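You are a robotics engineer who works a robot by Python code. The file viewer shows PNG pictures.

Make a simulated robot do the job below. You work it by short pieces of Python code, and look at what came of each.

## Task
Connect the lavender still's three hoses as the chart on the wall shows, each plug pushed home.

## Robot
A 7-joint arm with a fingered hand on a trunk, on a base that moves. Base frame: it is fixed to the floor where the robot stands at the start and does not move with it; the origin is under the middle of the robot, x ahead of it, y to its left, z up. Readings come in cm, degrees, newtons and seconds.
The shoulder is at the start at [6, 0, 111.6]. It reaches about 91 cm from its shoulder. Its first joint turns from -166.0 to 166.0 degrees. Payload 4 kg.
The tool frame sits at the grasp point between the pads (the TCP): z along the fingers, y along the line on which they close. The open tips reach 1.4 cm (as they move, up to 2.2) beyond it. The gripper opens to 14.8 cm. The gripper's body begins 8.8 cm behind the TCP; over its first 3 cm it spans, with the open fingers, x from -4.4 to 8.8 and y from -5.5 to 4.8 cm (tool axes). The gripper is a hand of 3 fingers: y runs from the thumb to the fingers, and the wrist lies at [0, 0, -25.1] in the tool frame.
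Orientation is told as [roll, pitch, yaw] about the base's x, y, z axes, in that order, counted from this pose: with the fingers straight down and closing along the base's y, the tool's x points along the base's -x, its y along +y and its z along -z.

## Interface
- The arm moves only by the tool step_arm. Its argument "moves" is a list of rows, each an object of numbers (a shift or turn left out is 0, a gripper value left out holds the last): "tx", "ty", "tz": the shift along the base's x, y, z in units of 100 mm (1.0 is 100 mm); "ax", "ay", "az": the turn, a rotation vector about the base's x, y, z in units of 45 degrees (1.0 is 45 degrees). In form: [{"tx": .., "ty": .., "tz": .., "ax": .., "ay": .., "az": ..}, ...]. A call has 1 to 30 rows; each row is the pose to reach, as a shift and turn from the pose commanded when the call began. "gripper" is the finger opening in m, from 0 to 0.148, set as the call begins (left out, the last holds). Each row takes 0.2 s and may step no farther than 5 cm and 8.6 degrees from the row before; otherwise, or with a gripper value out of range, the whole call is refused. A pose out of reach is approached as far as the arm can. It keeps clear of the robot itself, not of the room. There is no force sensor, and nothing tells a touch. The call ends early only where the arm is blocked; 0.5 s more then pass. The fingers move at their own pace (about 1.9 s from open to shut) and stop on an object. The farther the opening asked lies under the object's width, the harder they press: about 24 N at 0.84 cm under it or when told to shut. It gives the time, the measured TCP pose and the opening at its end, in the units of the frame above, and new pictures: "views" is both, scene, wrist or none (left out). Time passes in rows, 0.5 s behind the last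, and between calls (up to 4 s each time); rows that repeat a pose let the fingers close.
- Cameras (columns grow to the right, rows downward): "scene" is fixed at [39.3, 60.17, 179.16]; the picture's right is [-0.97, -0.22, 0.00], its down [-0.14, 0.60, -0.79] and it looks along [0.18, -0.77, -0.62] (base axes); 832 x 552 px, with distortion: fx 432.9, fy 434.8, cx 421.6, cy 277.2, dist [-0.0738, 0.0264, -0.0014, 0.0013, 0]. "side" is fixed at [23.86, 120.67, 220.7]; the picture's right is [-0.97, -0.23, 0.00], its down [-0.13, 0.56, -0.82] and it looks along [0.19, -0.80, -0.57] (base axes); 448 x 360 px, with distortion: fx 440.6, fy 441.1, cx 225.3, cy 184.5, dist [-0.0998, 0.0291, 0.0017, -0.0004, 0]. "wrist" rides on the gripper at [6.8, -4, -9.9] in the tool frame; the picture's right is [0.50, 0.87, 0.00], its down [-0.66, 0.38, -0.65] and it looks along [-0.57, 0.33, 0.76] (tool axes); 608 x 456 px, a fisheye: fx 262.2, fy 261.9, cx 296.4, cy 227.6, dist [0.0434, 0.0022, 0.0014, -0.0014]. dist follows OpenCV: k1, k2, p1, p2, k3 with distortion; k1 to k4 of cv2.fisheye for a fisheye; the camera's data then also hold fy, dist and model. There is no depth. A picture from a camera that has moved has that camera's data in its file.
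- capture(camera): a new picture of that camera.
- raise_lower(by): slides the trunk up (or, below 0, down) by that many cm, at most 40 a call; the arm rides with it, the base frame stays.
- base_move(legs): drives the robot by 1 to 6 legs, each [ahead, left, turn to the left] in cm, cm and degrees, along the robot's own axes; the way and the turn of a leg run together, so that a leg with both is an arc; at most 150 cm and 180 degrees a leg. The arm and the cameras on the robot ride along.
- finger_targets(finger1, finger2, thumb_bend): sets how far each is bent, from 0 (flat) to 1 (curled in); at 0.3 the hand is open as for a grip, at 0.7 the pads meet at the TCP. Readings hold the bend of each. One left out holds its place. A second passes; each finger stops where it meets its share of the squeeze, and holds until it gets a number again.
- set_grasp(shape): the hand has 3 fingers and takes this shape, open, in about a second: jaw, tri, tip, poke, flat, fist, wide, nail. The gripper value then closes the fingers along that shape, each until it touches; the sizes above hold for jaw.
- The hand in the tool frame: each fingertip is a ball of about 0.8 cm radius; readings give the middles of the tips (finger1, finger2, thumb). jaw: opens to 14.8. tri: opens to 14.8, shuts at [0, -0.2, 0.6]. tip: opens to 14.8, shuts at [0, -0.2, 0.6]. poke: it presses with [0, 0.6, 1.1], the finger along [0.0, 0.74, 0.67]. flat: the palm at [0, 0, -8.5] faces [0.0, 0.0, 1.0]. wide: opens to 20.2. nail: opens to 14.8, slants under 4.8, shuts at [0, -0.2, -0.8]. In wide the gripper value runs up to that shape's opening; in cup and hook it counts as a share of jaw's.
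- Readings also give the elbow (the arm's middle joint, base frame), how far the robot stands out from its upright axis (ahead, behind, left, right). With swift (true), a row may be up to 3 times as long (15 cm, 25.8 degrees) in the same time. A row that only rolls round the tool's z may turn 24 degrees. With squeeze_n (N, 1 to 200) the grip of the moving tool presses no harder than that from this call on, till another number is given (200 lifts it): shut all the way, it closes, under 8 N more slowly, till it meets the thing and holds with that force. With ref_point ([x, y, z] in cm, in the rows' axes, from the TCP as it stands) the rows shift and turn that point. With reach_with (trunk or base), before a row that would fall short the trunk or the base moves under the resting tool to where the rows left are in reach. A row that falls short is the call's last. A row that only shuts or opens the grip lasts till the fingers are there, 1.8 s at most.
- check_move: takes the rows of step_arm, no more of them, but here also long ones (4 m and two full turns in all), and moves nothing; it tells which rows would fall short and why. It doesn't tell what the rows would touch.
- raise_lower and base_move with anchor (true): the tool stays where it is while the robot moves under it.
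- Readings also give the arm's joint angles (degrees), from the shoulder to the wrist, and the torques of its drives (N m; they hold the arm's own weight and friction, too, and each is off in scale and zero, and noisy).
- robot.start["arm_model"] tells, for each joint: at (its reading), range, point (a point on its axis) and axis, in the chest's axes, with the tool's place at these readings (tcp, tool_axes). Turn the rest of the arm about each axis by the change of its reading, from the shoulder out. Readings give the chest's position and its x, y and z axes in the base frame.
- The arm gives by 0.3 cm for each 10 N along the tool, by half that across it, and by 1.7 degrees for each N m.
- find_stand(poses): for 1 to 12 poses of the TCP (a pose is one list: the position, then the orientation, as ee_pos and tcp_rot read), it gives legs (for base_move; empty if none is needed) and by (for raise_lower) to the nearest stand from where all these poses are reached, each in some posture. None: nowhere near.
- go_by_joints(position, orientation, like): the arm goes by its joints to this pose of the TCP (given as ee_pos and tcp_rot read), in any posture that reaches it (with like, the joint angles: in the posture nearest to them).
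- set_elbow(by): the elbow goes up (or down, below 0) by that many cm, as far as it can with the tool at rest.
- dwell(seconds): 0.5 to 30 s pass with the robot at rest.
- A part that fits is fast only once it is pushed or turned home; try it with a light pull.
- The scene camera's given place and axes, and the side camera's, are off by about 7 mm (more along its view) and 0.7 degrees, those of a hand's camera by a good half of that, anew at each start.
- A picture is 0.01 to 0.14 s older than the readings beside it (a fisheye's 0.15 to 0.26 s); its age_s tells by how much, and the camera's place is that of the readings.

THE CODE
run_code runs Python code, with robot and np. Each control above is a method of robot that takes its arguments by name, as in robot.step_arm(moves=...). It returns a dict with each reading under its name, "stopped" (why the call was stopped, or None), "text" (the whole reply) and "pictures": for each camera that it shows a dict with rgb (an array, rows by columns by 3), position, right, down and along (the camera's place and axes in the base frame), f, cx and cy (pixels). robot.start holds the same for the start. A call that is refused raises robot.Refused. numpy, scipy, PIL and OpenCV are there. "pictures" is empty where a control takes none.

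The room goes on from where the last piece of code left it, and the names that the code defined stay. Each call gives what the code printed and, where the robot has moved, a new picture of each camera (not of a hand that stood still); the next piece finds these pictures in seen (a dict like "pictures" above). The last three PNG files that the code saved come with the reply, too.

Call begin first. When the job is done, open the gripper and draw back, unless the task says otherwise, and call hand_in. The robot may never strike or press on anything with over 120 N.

Request:
begin()

```text
The code runs in /workdir/runs/start0.
time: 0.0
ee_pos: [28.24, -22.32, 136.27]
tcp_rot: [0.0, 0.1, 0.0]
gripper_width: 14.8
shape: jaw
bend: [0.3, 0.3, 0.3]
fingertips: [[7.13, 4.07, 0.64], [-7.15, 4.05, 0.62], [0.04, -8.23, 0.53]]
joint angles: [26.4, -0.8, -18.2, 67.7, -0.3, 113.1, -134.8]
joint torques: [-0.21, -5.83, 0.1, -5.32, -0.05, 0.03, 0.01]
elbow: [8.07, -2.31, 145.46]
trunk travel left (down, up): [-55.1, 3.9]
robot x, y, heading: [0.05, -0.07, -0.0]
stands out: [36.5, 28.5, 34.0, 31.4]
chest position: [-0.01, 0.0, 111.67]
chest axes: [[1.0, 0.0, 0.0], [0.0, 1.0, 0.0], [0.0, 0.0, 1.0]]
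at 0 s; pictures: scene, wrist, side
```

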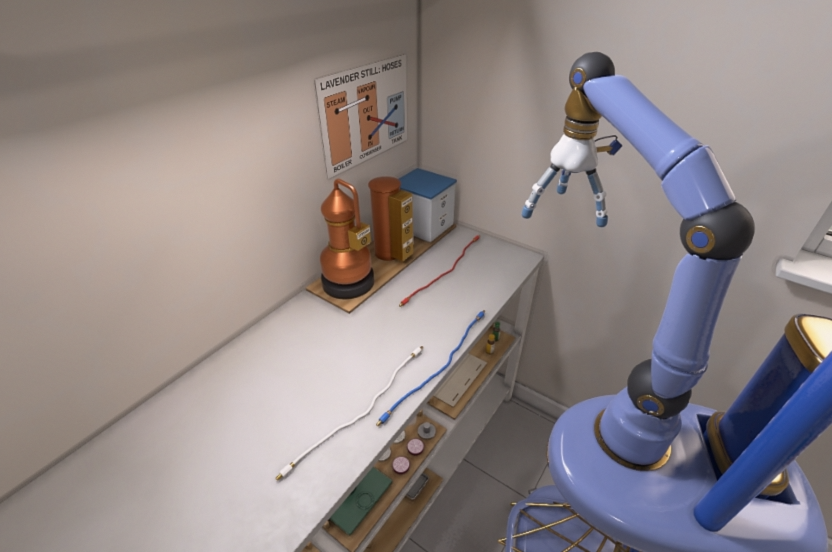

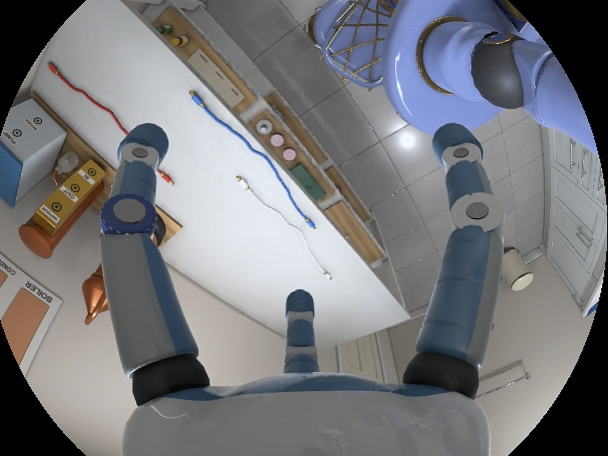

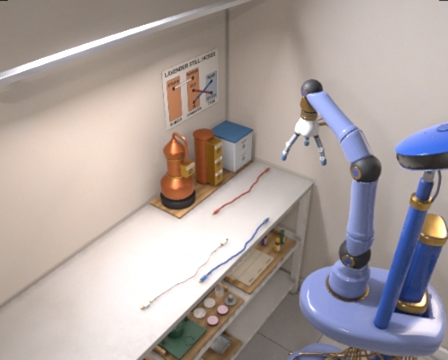

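```python
from PIL import Image
import cv2, json
S=robot.start
print(S.keys())
print(S['arm_model'])
for k,p in S['pictures'].items():
    print(k,{a:(b if a!='rgb' else b.shape) for a,b in p.items()})
def crop(p,x0,y0,x1,y1,s,name):
    im=Image.fromarray(p['rgb'] if isinstance(p,dict) else p).crop((x0,y0,x1,y1))
    im=im.resize((int((x1-x0)*s),int((y1-y0)*s)),Image.BICUBIC); im.save(name)
crop(S['pictures']['scene'],300,40,500,320,4,'a.png')
crop(S['pictures']['scene'],260,220,540,500,4,'b.png')
crop(S['pictures']['wrist'],0,40,340,340,3,'c.png')
```

```text
dict_keys(['stopped', 'text', 'time', 'ee_pos', 'tcp_rot', 'gripper_width', 'shape', 'bend', 'fingertips', 'joint angles', 'joint torques', 'elbow', 'trunk travel left (down, up)', 'robot x, y, heading', 'stands out', 'chest position', 'chest axes', 'pictures', 'arm_model'])
{'at': [26.45, -0.79, -18.25, 67.68, -0.27, 113.07, -134.8], 'range': [[-164.0, 164.0], [-84.0, 118.0], [-147.0, 147.0], [2.0, 147.0], [-164.0, 164.0], [-115.0, 115.0], [-172.0, 172.0]], 'point': [[6.0, 0.0, -16.17], [6.0, 0.0, 0.02], [5.88, 0.06, 10.12], [8.18, -2.36, 33.72], [13.91, -8.08, 41.14], [28.26, -22.33, 49.76], [28.26, -22.33, 42.76]], 'axis': [[0.0, 0.0, -1.0], [0.4454, 0.8953, 0.0], [-0.0124, 0.0061, 0.9999], [0.7034, 0.7108, 0.0043], [0.6528, -0.6483, 0.3919], [0.7047, 0.7095, 0.0], [0.0, 0.0, -1.0]], 'slides': [False, False, False, False, False, False, False], 'tcp': [28.26, -22.34, 24.69], 'tool_axes': [[-1.0, 0.0, 0.0], [0.0, 1.0, 0.0], [0.0, 0.0, -1.0]]}
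scene {'position': array([ 39.3 ,  60.17, 179.16]), 'right': array([-0.9744, -0.2249,  0.    ]), 'down': array([-0.1387,  0.6009, -0.7872]), 'along': array([ 0.1771, -0.767 , -0.6167]), 'f': 432.9, 'cx': 421.6, 'cy': 277.2, 'fy': 434.8, 'dist': array([-0.0738,  0.0264, -0.0014,  0.0013,  0.    ]), 'model': 'radial', 'age_s': 0.054, 'rgb': (552, 832, 3)}
wrist {'position': array([ 21.51, -26.41, 146.39]), 'right': array([-0.4989,  0.8667,  0.0019]), 'down': array([0.6564, 0.3764, 0.6539]), 'along': array([ 0.5659,  0.3275, -0.7566]), 'f': 262.2, 'cx': 296.4, 'cy': 227.6, 'fy': 261.9, 'dist': array([ 0.0434,  0.0022,  0.0014, -0.0014]), 'model': 'fisheye', 'age_s': 0.209, 'rgb': (456, 608, 3)}
side {'position': array([ 23.86, 120.67, 220.7 ]), 'right': array([-0.9733, -0.2297,  0.    ]), 'down': array([-0.1319,  0.5591, -0.8186]), 'along': array([ 0.188 , -0.7967, -0.5744]), 'f': 440.6, 'cx': 225.3, 'cy': 184.5, 'fy': 441.1, 'dist': array([-0.0998,  0.0291,  0.0017, -0.0004,  0.    ]), 'model': 'radial', 'age_s': 0.06, 'rgb': (360, 448, 3)}
at 0 s; pictures: a.png, b.png, c.png
```

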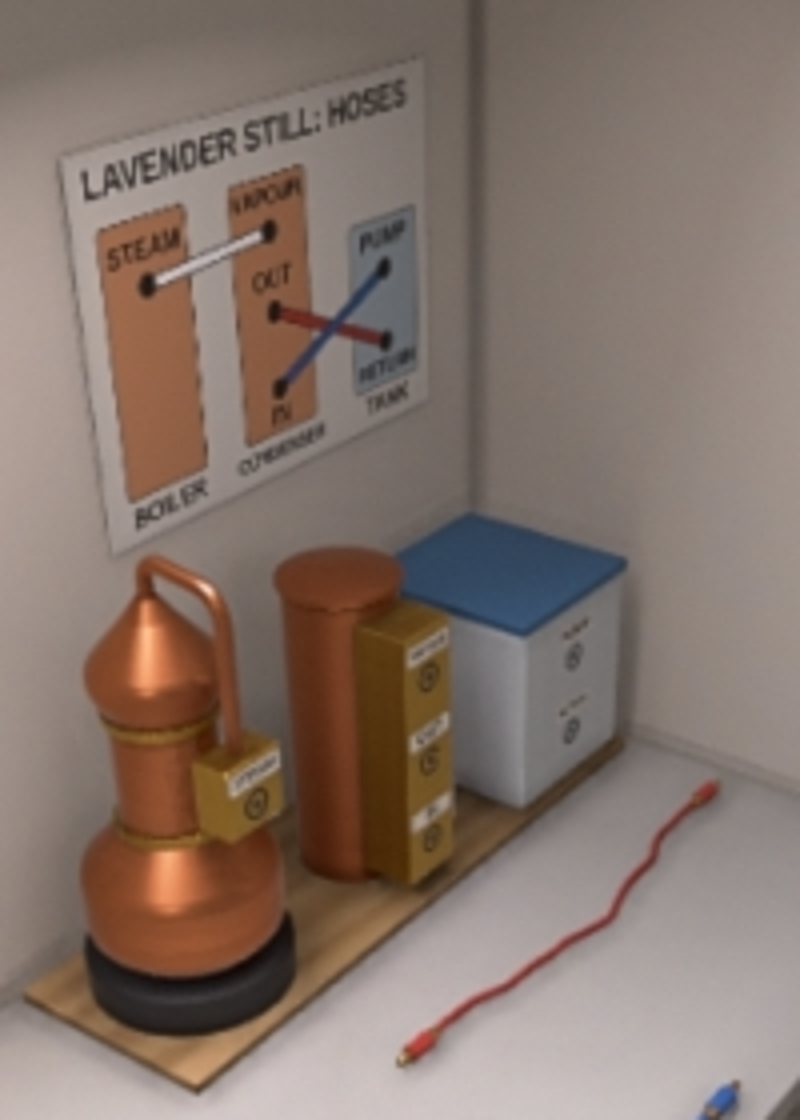

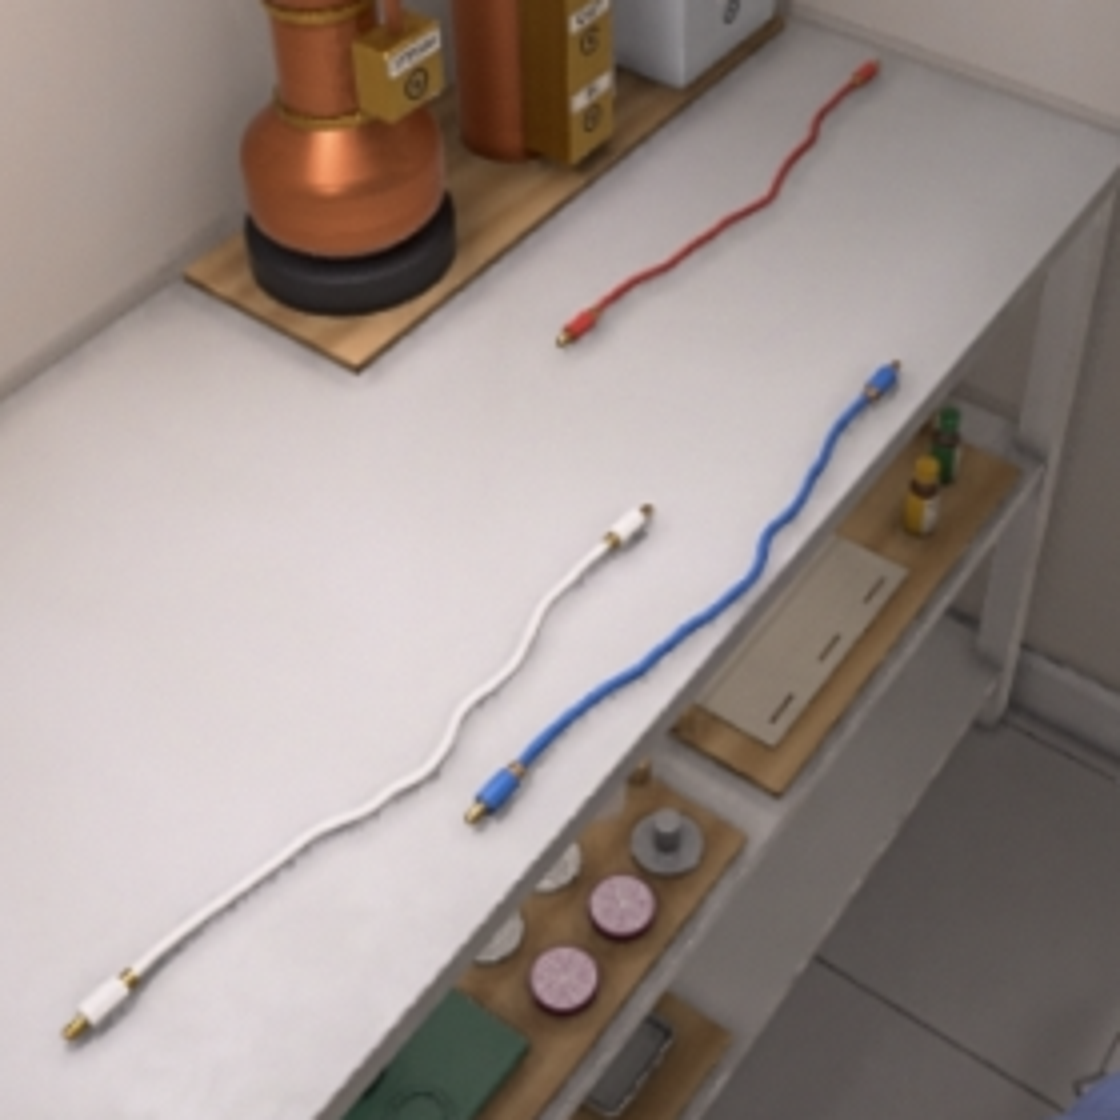

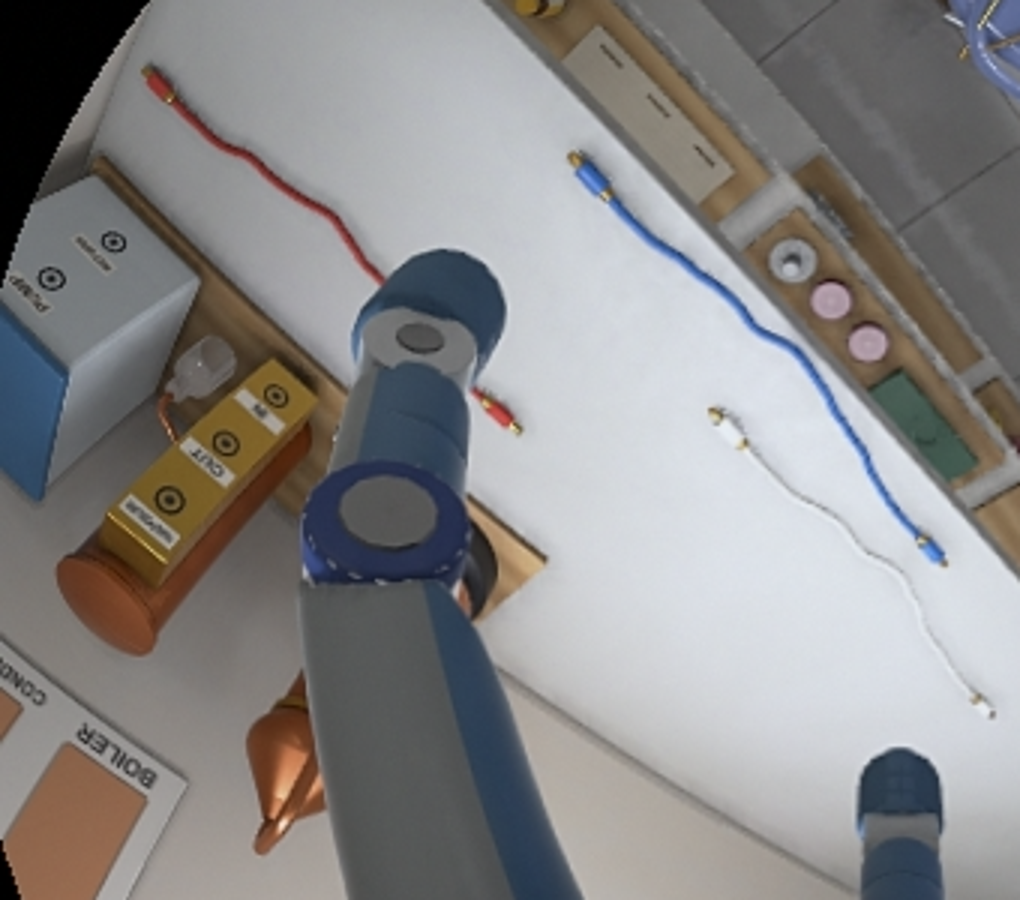

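```python
from scipy.spatial.transform import Rotation as Rot
np.set_printoptions(precision=2,suppress=True,linewidth=150)
def camR(p):
    return np.stack([p['right'],p['down'],p['along']],1)
def K(p): return np.array([[p['f'],0,p['cx']],[0,p['fy'],p['cy']],[0,0,1.]])
def rayc(p,uv):
    uv=np.array(uv,float).reshape(-1,1,2)
    if p['model']=='fisheye':
        x=(uv[:,0,0]-p['cx'])/p['f']; y=(uv[:,0,1]-p['cy'])/p['fy']
        td=np.hypot(x,y); th=td.copy(); k=p['dist']
        for i in range(20):
            th=td/(1+k[0]*th**2+k[1]*th**4+k[2]*th**6+k[3]*th**8)
        s=np.sin(th)/np.maximum(td,1e-9)
        d=np.stack([x*s,y*s,np.cos(th)],1)
    else:
        n=cv2.undistortPointsIter(uv,K(p),np.array(p['dist']),None,None,(3,50,1e-9)).reshape(-1,2)
        d=np.c_[n,np.ones(len(n))]; d/=np.linalg.norm(d,axis=1)[:,None]
    return d
def ray(p,uv):
    d=rayc(p,uv)@camR(p).T
    d/=np.linalg.norm(d,axis=1)[:,None]
    return d[0] if np.ndim(uv)==1 else d
def projc(p,c):
    c=np.atleast_2d(c)
    if p['model']=='fisheye':
        r=np.hypot(c[:,0],c[:,1]); th=np.arctan2(r,c[:,2]); k=p['dist']
        td=th*(1+k[0]*th**2+k[1]*th**4+k[2]*th**6+k[3]*th**8)
        s=td/np.maximum(r,1e-9)
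        uv=np.stack([p['cx']+p['f']*c[:,0]*s,p['cy']+p['fy']*c[:,1]*s],1)
    else:
        uv=cv2.projectPoints(c.astype(float),np.zeros(3),np.zeros(3),K(p),np.array(p['dist']))[0].reshape(-1,2)
    return uv
def proj(p,X):
    X=np.array(X,float)
    c=(np.atleast_2d(X)-p['position'])@camR(p)
    uv=projc(p,c)
    return uv[0] if X.ndim==1 else uv
def tri(obs):
    A=np.zeros((3,3));b=np.zeros(3)
    for p,uv in obs:
        d=ray(p,uv);M=np.eye(3)-np.outer(d,d);A+=M;b+=M@p['position']
    X=np.linalg.solve(A,b)
    return X,[np.round(proj(p,X)-np.array(uv),1) for p,uv in obs]
def onz(p,uv,z):
    d=ray(p,uv); return p['position']+d*(z-p['position'][2])/d[2]
sc=S['pictures']['scene'];wr=S['pictures']['wrist'];sd=S['pictures']['side']
A=lambda x,y:(300+x/4-.5,40+y/4-.5)
B=lambda x,y:(260+x/4-.5,220+y/4-.5)
C=lambda x,y:(x/3-.5,40+y/3-.5)
pts={'vap':(A(428,677),C(170,499)),'out':(A(429,761),C(225,442)),'in':(A(432,836),C(275,396)),
'pump':(A(574,656),C(51,278)),'ret':(A(571,730),C(113,242)),
'redfar':(B(866,72),C(160,86)),'rednear':(B(579,326),C(499,412)),
'bluefar':(B(882,379),C(591,178)),'bluenear':(B(497,789),C(933,550)),
'whitefar':(B(629,523),C(729,429)),'whitenear':(B(102,1002),C(983,706)),'boardcorner':(B(358,369),C(547,559))}
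for k,(a,b) in pts.items(): print(k,*tri([(sc,a),(wr,b)]))
```

```text
vap [ 72.69 -62.42 108.15] [array([0.2, 0.8]), array([-0.9,  0.7])]
out [ 72.8  -62.56  99.95] [array([0.2, 0.6]), array([-0.7,  0.6])]
in [ 72.59 -62.28  92.38] [array([0.3, 0.7]), array([-0.7,  0.6])]
pump [ 64.08 -83.53  99.96] [array([0.2, 0.8]), array([-1. ,  0.7])]
ret [ 64.09 -83.39  92.  ] [array([0.3, 0.7]), array([-0.9,  0.7])]
redfar [ 50.38 -83.18  86.94] [array([0.5, 0.9]), array([-1.2,  1. ])]
rednear [ 68.41 -41.42  86.51] [array([0.3, 0.5]), array([-0.5,  0.5])]
bluefar [ 43.65 -39.87  87.33] [array([0.4, 0.4]), array([-0.6,  0.6])]
bluenear [62.26  1.91 87.12] [array([0.2, 0.3]), array([-0.2,  0.2])]
whitefar [ 59.36 -21.08  87.22] [array([0.4, 0.4]), array([-0.4,  0.4])]
whitenear [79.98 20.23 86.91] [array([-0.2, -0.1]), array([ 0.1, -0.1])]
boardcorner [ 84.1  -32.51  86.47] [array([0.4, 0.6]), array([-0.5,  0.5])]
at 0 s; pictures: none, as the robot has not moved
```

```python
for n,uv in {'corner':(543,256),'edge1':(300,546),'edge2':(420,405),'backcorner':(458,224),'back':(0,499),'back2':(200,360),'brd1':B(186,274),'brd2':B(358,369),'brd3':B(781,20)}.items():
    print(n,onz(sc,uv,86.0))
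def topview(p,z,x0,x1,y0,y1,s,name=None):
    xs=np.arange(x1,x0,-1/s); ys=np.arange(y1,y0,-1/s)
    X,Y=np.meshgrid(xs,ys,indexing='ij')
    uv=proj(p,np.c_[X.ravel(),Y.ravel(),np.full(X.size,z)]).reshape(X.shape+(2,)).astype(np.float32)
    im=cv2.remap(p['rgb'],uv[...,0],uv[...,1],cv2.INTER_CUBIC)
    for x in range(int(np.ceil(x0/10))*10,int(x1)+1,10):
        r=int((x1-x)*s); cv2.line(im,(0,r),(im.shape[1],r),(0,200,0),1); cv2.putText(im,'x%d'%x,(0,r),0,.4,(0,0,0))
    for y in range(int(np.ceil(y0/10))*10,int(y1)+1,10):
        c=int((y1-y)*s); cv2.line(im,(c,0),(c,im.shape[0]),(0,200,0),1); cv2.putText(im,'y%d'%y,(c,12),0,.4,(0,0,0))
    if name: Image.fromarray(im).save(name)
    return im
topview(sc,86.5,0,130,-110,50,6,'a.png');
```

```text
corner [ 24.7  -78.35  86.  ]
edge1 [70.23 33.8  86.  ]
edge2 [54.62 -4.31 86.  ]
backcorner [ 59.37 -93.72  86.  ]
back [138.28  41.53  86.  ]
back2 [119.19  -4.14  86.  ]
brd1 [103.04 -41.04  86.  ]
brd2 [ 84.55 -33.23  86.  ]
brd3 [ 60.62 -93.03  86.  ]
at 0 s; pictures: a.png
```

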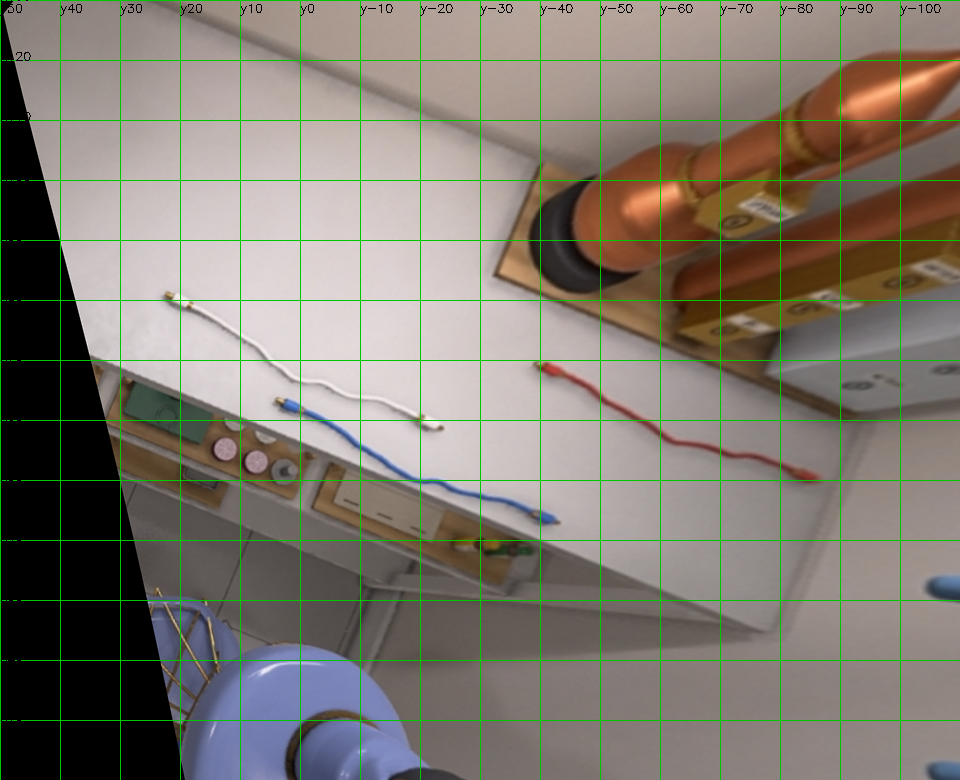

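```python
def hold(n=1,**k): return robot.step_arm(moves=[{'tx':0}]*n,**k)
for sh in ['jaw','tip','nail']:
    r=robot.set_grasp(shape=sh)
    print(sh,r['fingertips'],r['bend'],r['gripper_width'])
    for g in [0.06,0.04,0.02,0.0]:
        r=hold(2,gripper=g)
        print('  ',g,r['gripper_width'],r['fingertips'],r['bend'],r['time'])
print(r['text'])
```

```text
jaw [[7.13, 4.07, 0.64], [-7.15, 4.05, 0.62], [0.04, -8.23, 0.53]] [0.3, 0.3, 0.3] 14.8
   0.06 6.09 [[3.17, 1.89, 0.64], [-3.22, 1.85, 0.57], [0.01, -3.78, 0.55]] [0.54, 0.54, 0.53] 3.1
   0.04 3.96 [[2.3, 1.26, 0.49], [-2.32, 1.35, 0.45], [-0.01, -2.76, 0.56]] [0.6, 0.6, 0.59] 4.7
   0.02 1.96 [[1.46, 0.87, 0.54], [-1.54, 0.96, 0.52], [0.07, -1.78, 0.59]] [0.65, 0.65, 0.64] 6.0
   0.0 0.0 [[0.51, 0.29, 0.67], [-0.43, 0.35, 0.78], [0.03, -0.54, 0.66]] [0.7, 0.7, 0.7] 7.5
tip [[6.48, 3.7, 0.84], [-6.34, 3.68, 0.91], [-0.07, -7.48, 0.87]] [0.34, 0.34, 0.33] 13.68
   0.06 6.0 [[3.22, 1.87, 0.64], [-3.2, 1.96, 0.66], [0.03, -3.78, 0.53]] [0.54, 0.54, 0.54] 11.6
   0.04 3.8 [[2.23, 1.32, 0.46], [-2.23, 1.34, 0.48], [0.05, -2.76, 0.63]] [0.61, 0.61, 0.6] 12.8
   0.02 2.0 [[1.61, 0.92, 0.63], [-1.6, 0.88, 0.61], [0.01, -1.72, 0.61]] [0.65, 0.65, 0.65] 14.0
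   0.0 0.0 [[0.6, 0.4, 0.6], [-0.55, 0.5, 0.5], [0.03, -0.47, 0.59]] [0.71, 0.71, 0.7] 15.5
nail [[6.43, 3.65, 0.92], [-6.4, 3.71, 0.91], [0.0, -7.51, 0.79]] [0.34, 0.34, 0.33] 13.63
   0.06 5.86 [[3.16, 1.77, -0.15], [-3.13, 1.81, -0.21], [-0.04, -3.76, -0.05]] [0.56, 0.56, 0.46] 19.2
   0.04 3.96 [[2.45, 1.36, -0.8], [-2.38, 1.44, -0.78], [-0.05, -2.74, -0.76]] [0.64, 0.64, 0.53] 20.8
   0.02 2.04 [[1.68, 0.92, -0.81], [-1.54, 0.97, -0.81], [0.02, -1.76, -0.83]] [0.7, 0.7, 0.58] 22.3
   0.0 0.01 [[0.46, 0.43, -0.82], [-0.62, 0.4, -0.79], [0.0, -0.52, -0.72]] [0.75, 0.75, 0.82] 23.8
time: 23.8
ee_pos: [28.24, -22.32, 136.27]
tcp_rot: [0.0, 0.1, 0.0]
gripper_width: 0.01
shape: nail
bend: [0.75, 0.75, 0.82]
fingertips: [[0.46, 0.43, -0.82], [-0.62, 0.4, -0.79], [0.0, -0.52, -0.72]]
joint angles: [26.4, -0.8, -18.2, 67.7, -0.3, 113.1, -134.8]
joint torques: [-0.16, -5.86, 0.14, -5.45, -0.01, 0.01, 0.02]
elbow: [8.07, -2.31, 145.46]
joints allow a turn about the tool's z of: [300.0, -30.0]
trunk travel left (down, up): [-55.1, 3.9]
robot x, y, heading: [0.05, -0.07, -0.0]
stands out: [34.1, 28.5, 34.0, 28.4]
chest position: [-0.01, 0.0, 111.67]
chest axes: [[1.0, 0.0, 0.0], [0.0, 1.0, 0.0], [0.0, 0.0, 1.0]]
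at 24 s; pictures: scene, wrist, side
```

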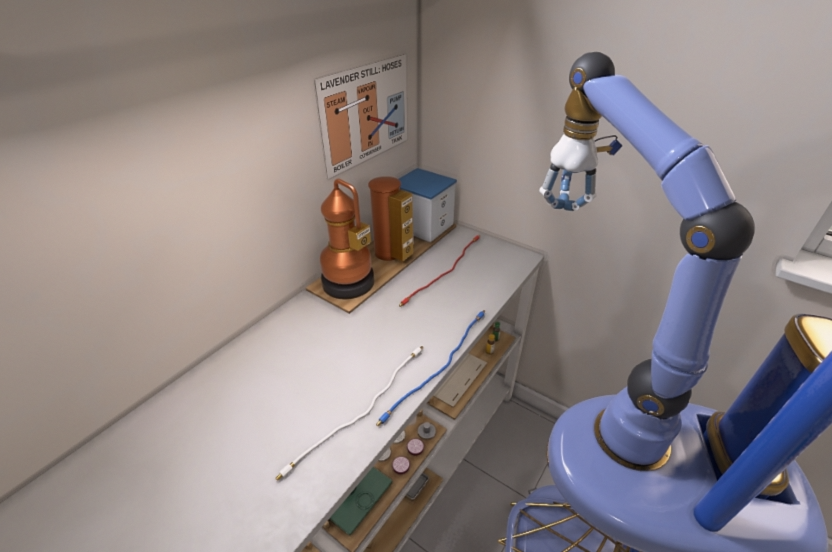

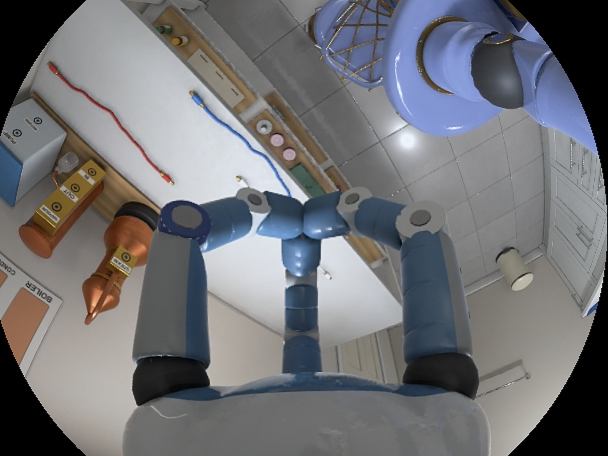

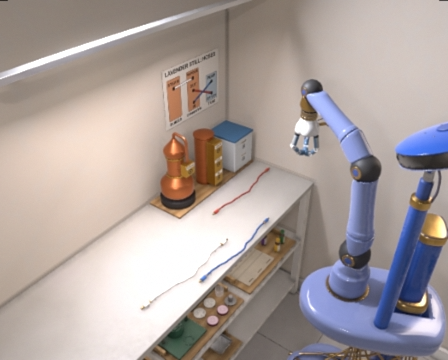

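```python
R0=np.diag([-1.,1,-1])
def rpy2R(rpy): return Rot.from_euler('xyz',rpy,degrees=True).as_matrix()@R0
def R2rpy(R): return Rot.from_matrix(R@R0).as_euler('xyz',degrees=True)
def rx(a): return Rot.from_euler('x',a,degrees=True).as_matrix()
def ry(a): return Rot.from_euler('y',a,degrees=True).as_matrix()
def rz(a): return Rot.from_euler('z',a,degrees=True).as_matrix()
BA=-22.1
RB=rz(BA)   # bench -> base
def b2w(p): return np.array(p,float)@RB.T
def w2b(p): return np.array(p,float)@RB
class G: pass
g=G()
def upd(r,sync=False):
    g.r=r; g.p=np.array(r['ee_pos']); g.R=rpy2R(r['tcp_rot'])
    if sync: g.cp=g.p.copy(); g.cR=g.R.copy()
    return r
upd(r,True)
def st():
    r=g.r
    print('t',r['time'],'bench',w2b(g.p),'rpy',r['tcp_rot'],'q',r['joint angles'],'w',r['gripper_width'],'stop',r['stopped'])
def mkrows(poses):
    rows=[]
    for p,R in poses:
        d=(p-g.cp)/10; a=Rot.from_matrix(R@g.cR.T).as_rotvec(degrees=True)/45
        rows.append(dict(tx=float(d[0]),ty=float(d[1]),tz=float(d[2]),ax=float(a[0]),ay=float(a[1]),az=float(a[2])))
    return rows
def interp(p0,R0_,p1,R1,v,w):
    rv=Rot.from_matrix(R1@R0_.T).as_rotvec()
    n=max(1,int(np.ceil(max(np.linalg.norm(p1-p0)/v,np.degrees(np.linalg.norm(rv))/w)-1e-9)))
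    return [(p0+(p1-p0)*i/n,Rot.from_rotvec(rv*i/n).as_matrix()@R0_) for i in range(1,n+1)]
def run(poses,**k):
    while poses:
        n=0; 
        while n<min(30,len(poses)) and np.degrees(Rot.from_matrix(poses[n][1]@g.cR.T).magnitude())<150: n+=1
        ch,poses=poses[:n],poses[n:]
        r=robot.step_arm(moves=mkrows(ch),**k); k.pop('gripper',None)
        upd(r)
        if r['stopped']:
            print('STOPPED',r['stopped']); upd(r,True); return False
        g.cp,g.cR=ch[-1][0].copy(),ch[-1][1].copy()
        e=np.linalg.norm(g.p-g.cp); ea=np.degrees(Rot.from_matrix(g.R@g.cR.T).magnitude())
        if e>1.5 or ea>5:
            print('OFF',e,ea,r['text'][:400]); return False
    return True
def move(p=None,R=None,v=3.0,w=6.0,**k):
    p=g.cp if p is None else np.array(p,float); R=g.cR if R is None else R
    return run(interp(g.cp,g.cR,p,R,v,w),**k)
def mb(pb=None,Rb=None,**k):
    return move(None if pb is None else b2w(pb),None if Rb is None else RB@Rb,**k)
def chk(pb,Rb):
    r=robot.check_move(moves=mkrows([(b2w(pb),RB@Rb)])); print(r['text'][:600]); return r
SH=[]
def shot(cam='wrist',keep=True):
    r=robot.capture(camera=cam); p=r['pictures'][cam]
    if 'ee_pos' in r: upd(r)
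    p['tp']=g.p.copy(); p['tR']=g.R.copy(); p['tips']=g.r['fingertips']; p['cam']=cam
    if keep: SH.append(p)
    return p
r=robot.set_grasp(shape='jaw')
x,y,_=b2w([15,-18,0]); print(x,y)
r=robot.base_move(legs=[[0,0,-22.1]]); upd(r,True); print(r['text'])
r=robot.base_move(legs=[[15,-18,0]]); upd(r,True); print(r['text'])
```

```text
7.125892726568978 -22.320879302783556
time: 26.4
ee_pos: [17.27, -31.54, 136.35]
tcp_rot: [0.1, 0.0, -22.8]
gripper_width: 14.75
shape: jaw
bend: [0.3, 0.3, 0.3]
fingertips: [[7.17, 4.07, 0.62], [-7.1, 3.99, 0.64], [-0.01, -8.14, 0.57]]
joint angles: [26.5, -0.8, -18.3, 67.7, -0.2, 113.1, -134.8]
joint torques: [-0.57, -6.01, 0.27, -5.22, -0.13, -0.03, 0.06]
elbow: [6.79, -5.53, 145.24]
trunk travel left (down, up): [-55.1, 3.9]
robot x, y, heading: [0.52, -0.22, -22.7]
stands out: [36.5, 32.4, 34.0, 31.5]
chest position: [-0.01, 0.0, 111.67]
chest axes: [[0.9218, -0.3878, 0.0], [0.3878, 0.9218, 0.0], [0.0, 0.0, 1.0]]
time: 28.0
ee_pos: [23.53, -54.67, 136.25]
tcp_rot: [0.0, 0.1, -23.1]
gripper_width: 14.75
shape: jaw
bend: [0.3, 0.3, 0.3]
fingertips: [[7.17, 4.07, 0.62], [-7.1, 3.99, 0.64], [-0.01, -8.14, 0.57]]
joint angles: [26.5, -0.7, -18.3, 67.6, -0.2, 113.1, -134.8]
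joint torques: [-0.28, -6.7, 0.14, -5.68, -0.09, 0.08, 0.04]
elbow: [13.08, -28.68, 145.41]
trunk travel left (down, up): [-55.1, 3.9]
robot x, y, heading: [6.58, -23.04, -23.3]
stands out: [36.7, 33.3, 33.8, 31.8]
chest position: [6.42, -23.1, 111.63]
chest axes: [[0.9197, -0.3927, -0.0012], [0.3927, 0.9197, 0.0011], [0.0007, -0.0014, 1.0]]
at 28 s; pictures: scene, wrist, side
```

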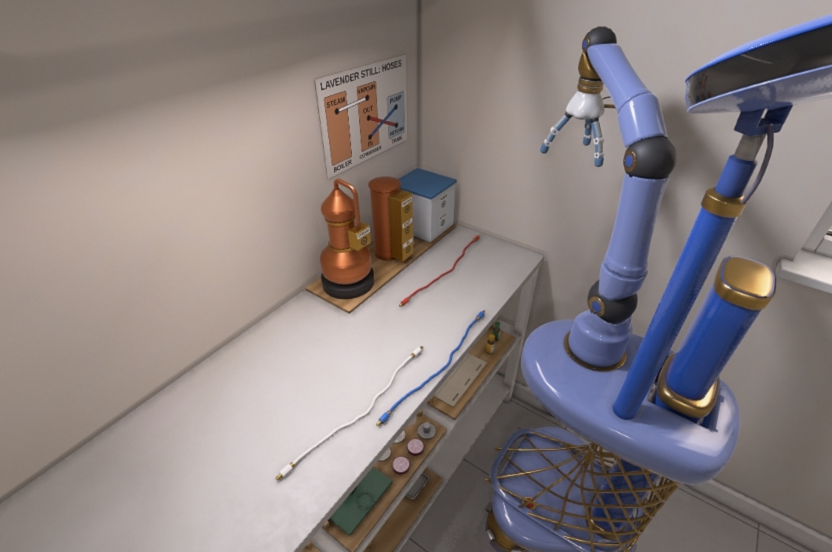

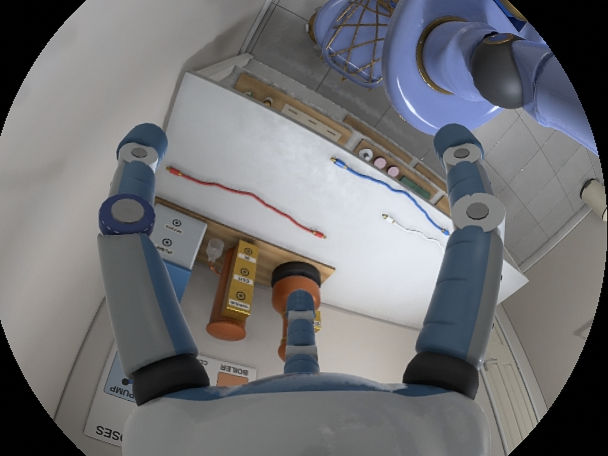

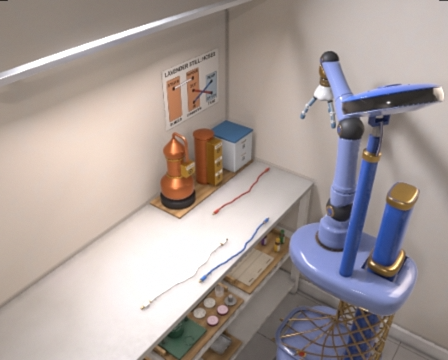

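```python
st()
chk([70,-14,105],R0)
mb([66,-14,112],R0,gripper=0.1); st()
p=shot(); 
```

```text
t 28.0 bench [ 42.37 -41.8  136.25] rpy [0.0, 0.1, -23.1] q [26.5, -0.7, -18.3, 67.6, -0.2, 113.1, -134.8] w 14.75 stop None
every row is in reach
fingertips at the last pose, as now bent (base frame): [[54.5, -32.7, 104.4], [67.7, -38.1, 104.4], [56.5, -46.8, 104.4]]
t 32.1 bench [ 65.9  -13.84 111.96] rpy [0.0, 0.2, -22.2] q [-1.1, 18.0, 8.1, 88.1, -2.5, 74.3, -81.5] w 9.96 stop None
at 32 s; pictures: scene, wrist, side
```

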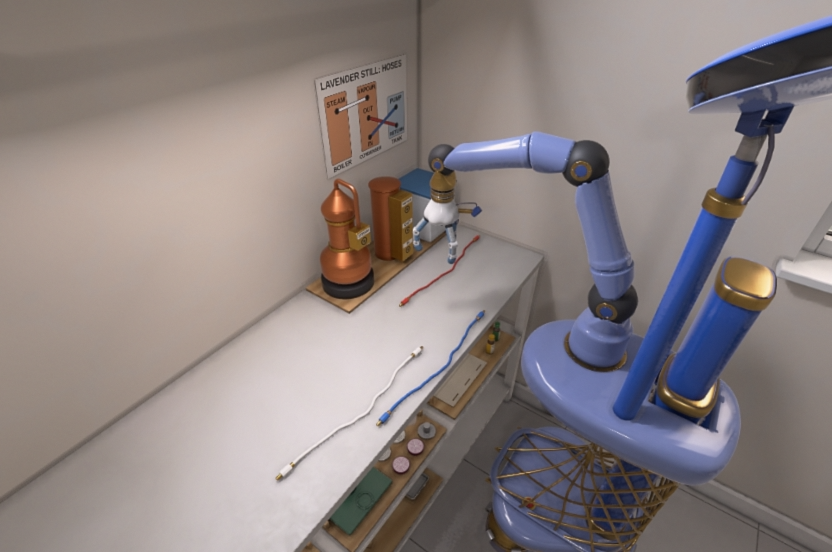

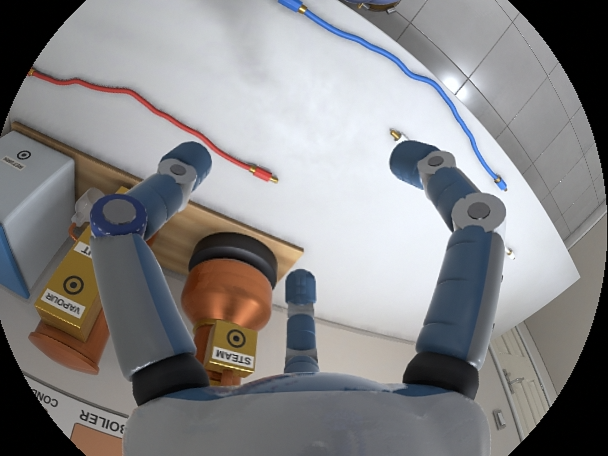

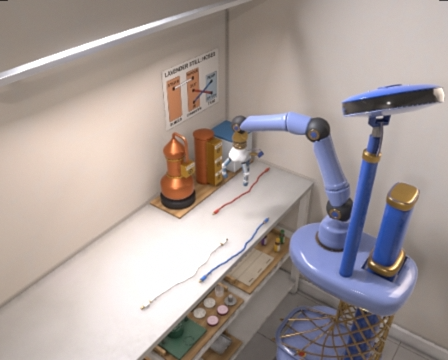

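```python
def Rv(tilt,yaw=0,roll=-30): return rz(yaw)@ry(-tilt)@rz(roll)@R0
def sv(p,name,s=2,rot=True):
    im=Image.fromarray(p['rgb']); im=im.resize((im.width*s,im.height*s),Image.BICUBIC); im.save(name)
mb([78,-14,105],Rv(25)); st(); hold(2); p=shot(); sv(p,'a.png')
mb([78,-30,99],Rv(25)); st(); hold(2); p=shot(); sv(p,'b.png')
mb([78,-49,98],Rv(25,-10)); st(); hold(2); p=shot(); sv(p,'c.png')
```

```text
t 34.0 bench [ 78.13 -14.36 104.77] rpy [13.4, -21.6, -54.8] q [-6.1, 24.9, 0.6, 95.2, -4.3, 35.0, -51.3] w 9.96 stop None
t 36.2 bench [ 77.93 -30.1   98.98] rpy [13.6, -21.4, -54.8] q [18.5, 31.1, 8.2, 96.9, 3.7, 27.8, -76.3] w 9.96 stop None
t 38.6 bench [ 77.81 -49.06  97.86] rpy [13.3, -21.7, -64.5] q [35.5, 42.1, 8.5, 79.3, 5.8, 35.4, -85.5] w 9.96 stop None
at 39 s; pictures: scene, wrist, side, a.png, b.png, c.png
```

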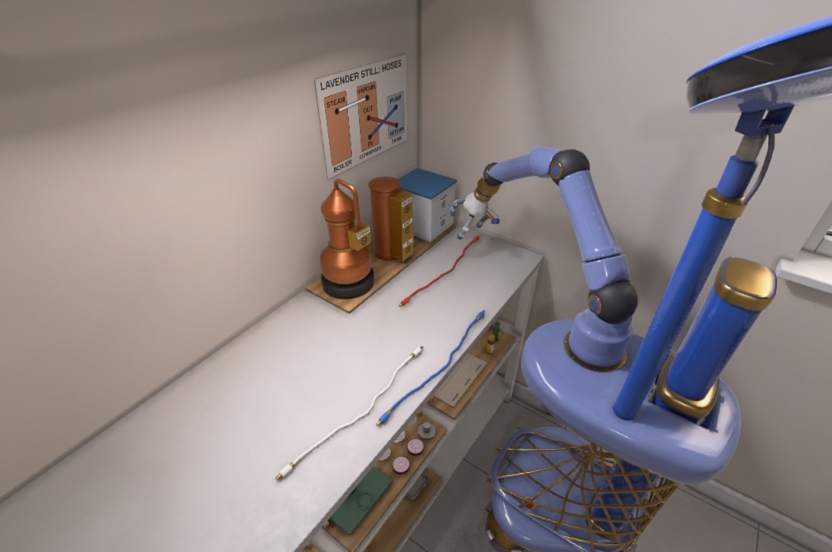

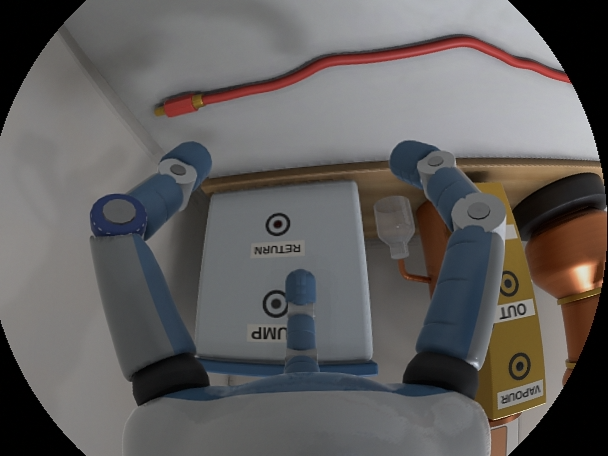

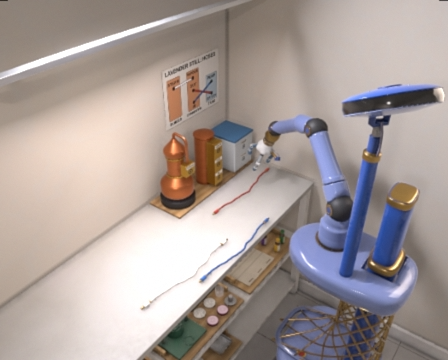

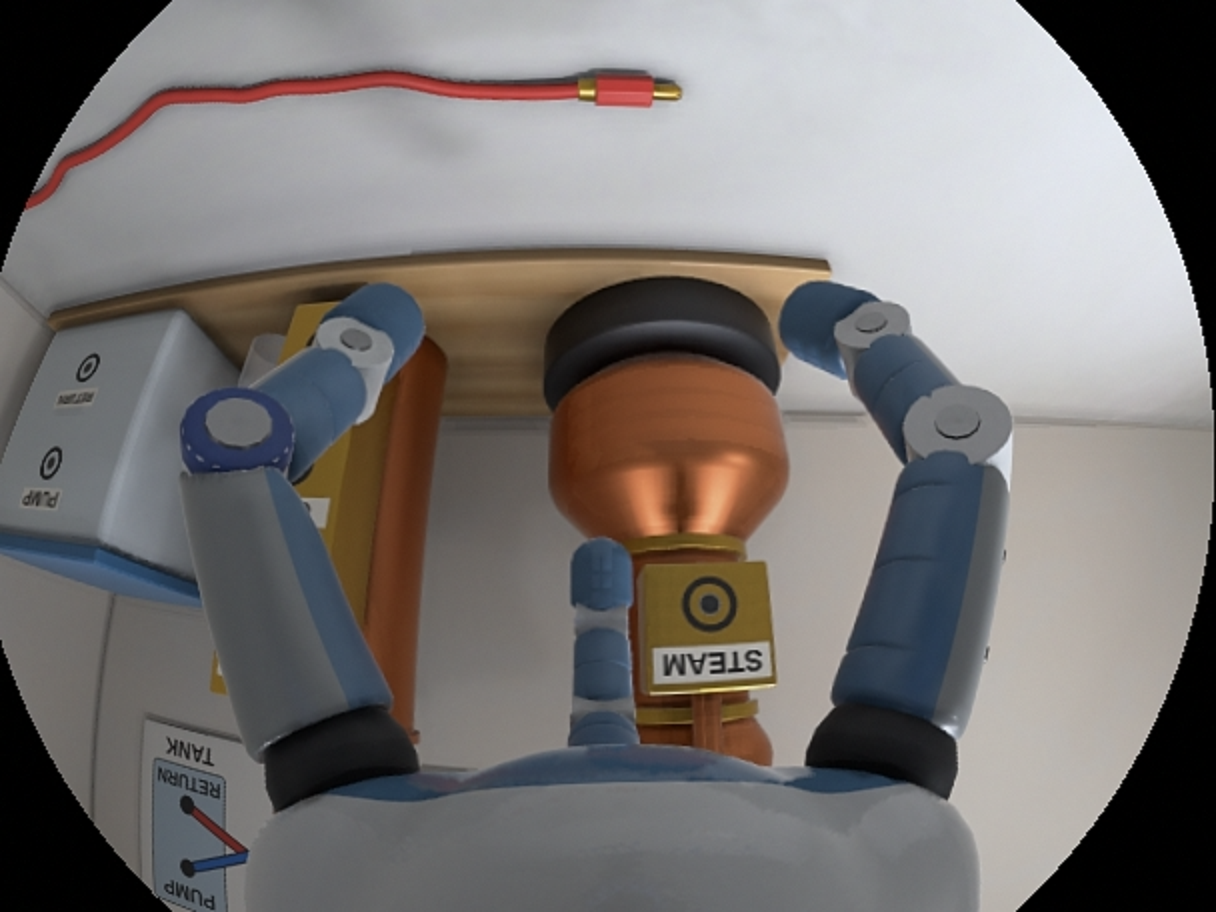

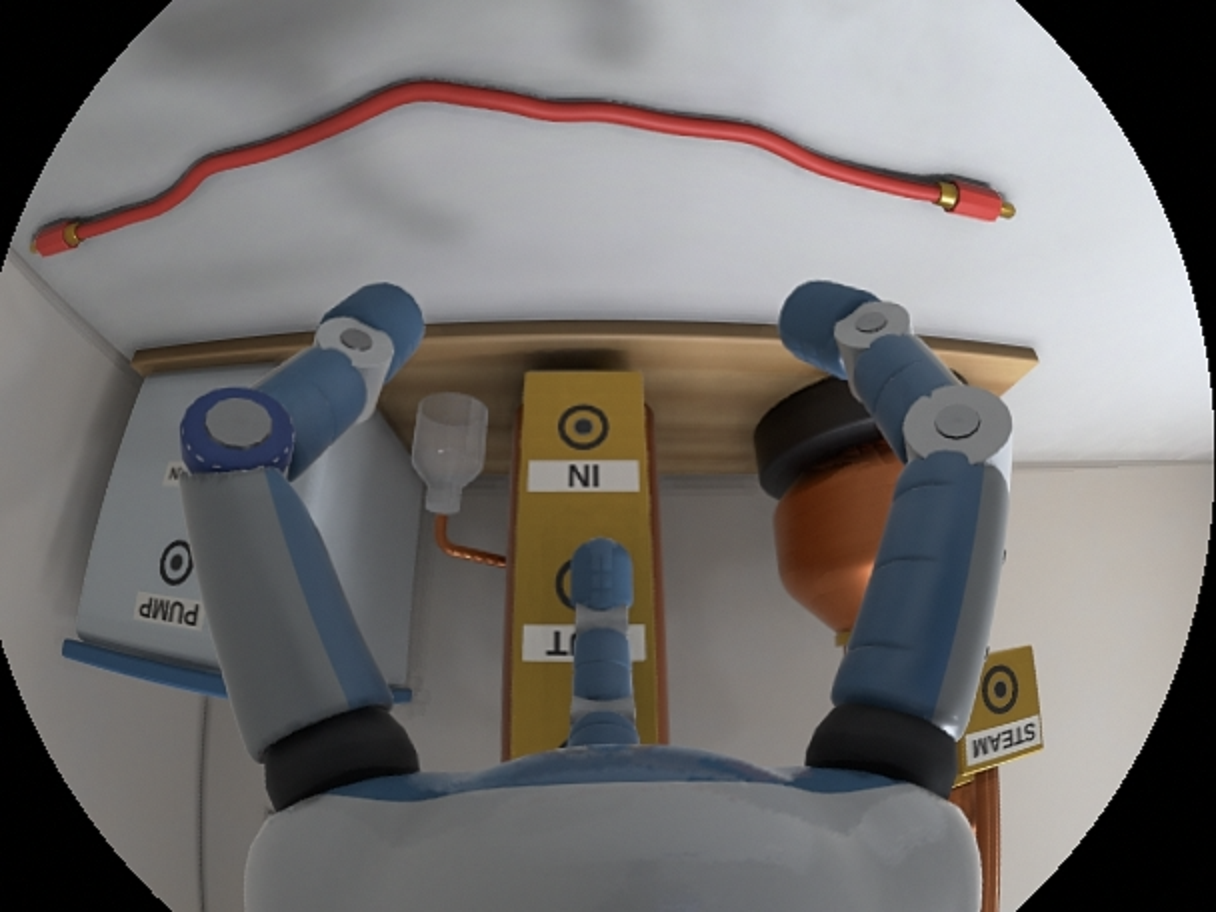

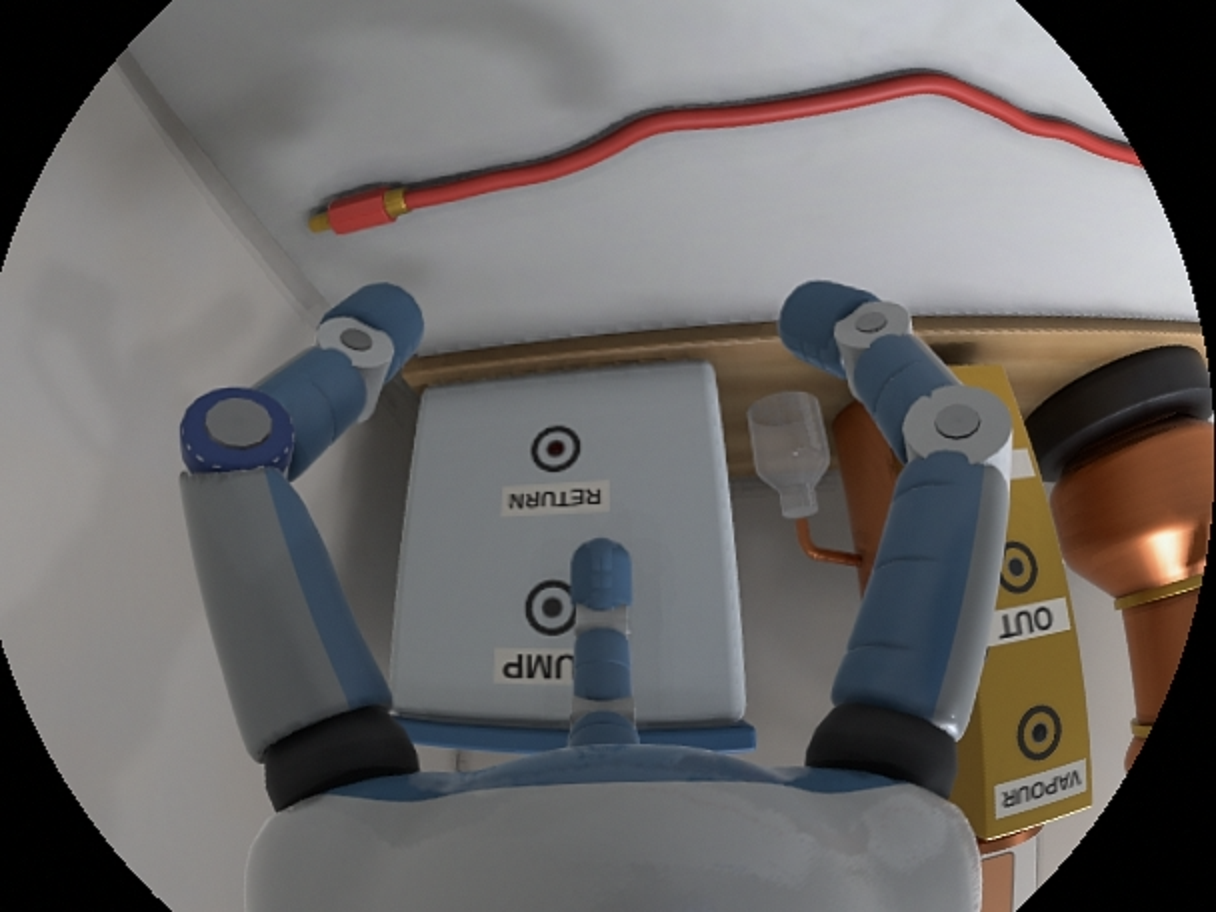

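```python
mb([76,-30,104],Rv(25)); 
mb([80,-12.7,93],Rv(15)); st(); hold(2); p=shot(); 
uv=proj(p,b2w([79,-12.7,86.8])); print(uv)
crop(p,int(uv[0])-80,int(uv[1])-50,int(uv[0])+80,int(uv[1])+50,7,'a.png')
mb([79,-12.7,91],Rv(0,0,-30)); st(); hold(2); p=shot(); 
uv=proj(p,b2w([79,-12.7,86.8])); print(uv)
crop(p,int(uv[0])-80,int(uv[1])-50,int(uv[0])+80,int(uv[1])+50,7,'b.png')
mb([78,-12.7,92],Rv(0,0,-110)); st(); hold(2); p=shot(); 
uv=proj(p,b2w([79,-12.7,86.8])); print(uv)
crop(p,int(uv[0])-60,int(uv[1])-60,int(uv[0])+60,int(uv[1])+60,7,'c.png')
```

```text
t 42.9 bench [ 80.02 -12.53  93.09] rpy [7.8, -13.3, -53.2] q [-6.7, 42.4, 1.8, 84.9, -5.1, 37.6, -49.3] w 9.96 stop None
[294.42 121.82]
t 44.6 bench [ 78.7  -12.64  91.21] rpy [-0.2, 0.0, -52.2] q [-5.4, 52.4, 3.5, 67.7, -3.4, 60.1, -51.6] w 9.96 stop None
[294.46 175.51]
t 48.5 bench [ 77.93 -12.5   92.01] rpy [0.0, -0.1, -131.8] q [-14.8, 50.7, -13.1, 70.4, 11.6, 60.3, 19.3] w 9.96 stop None
[312.51 169.36]
at 49 s; pictures: scene, wrist, side, a.png, b.png, c.png
```

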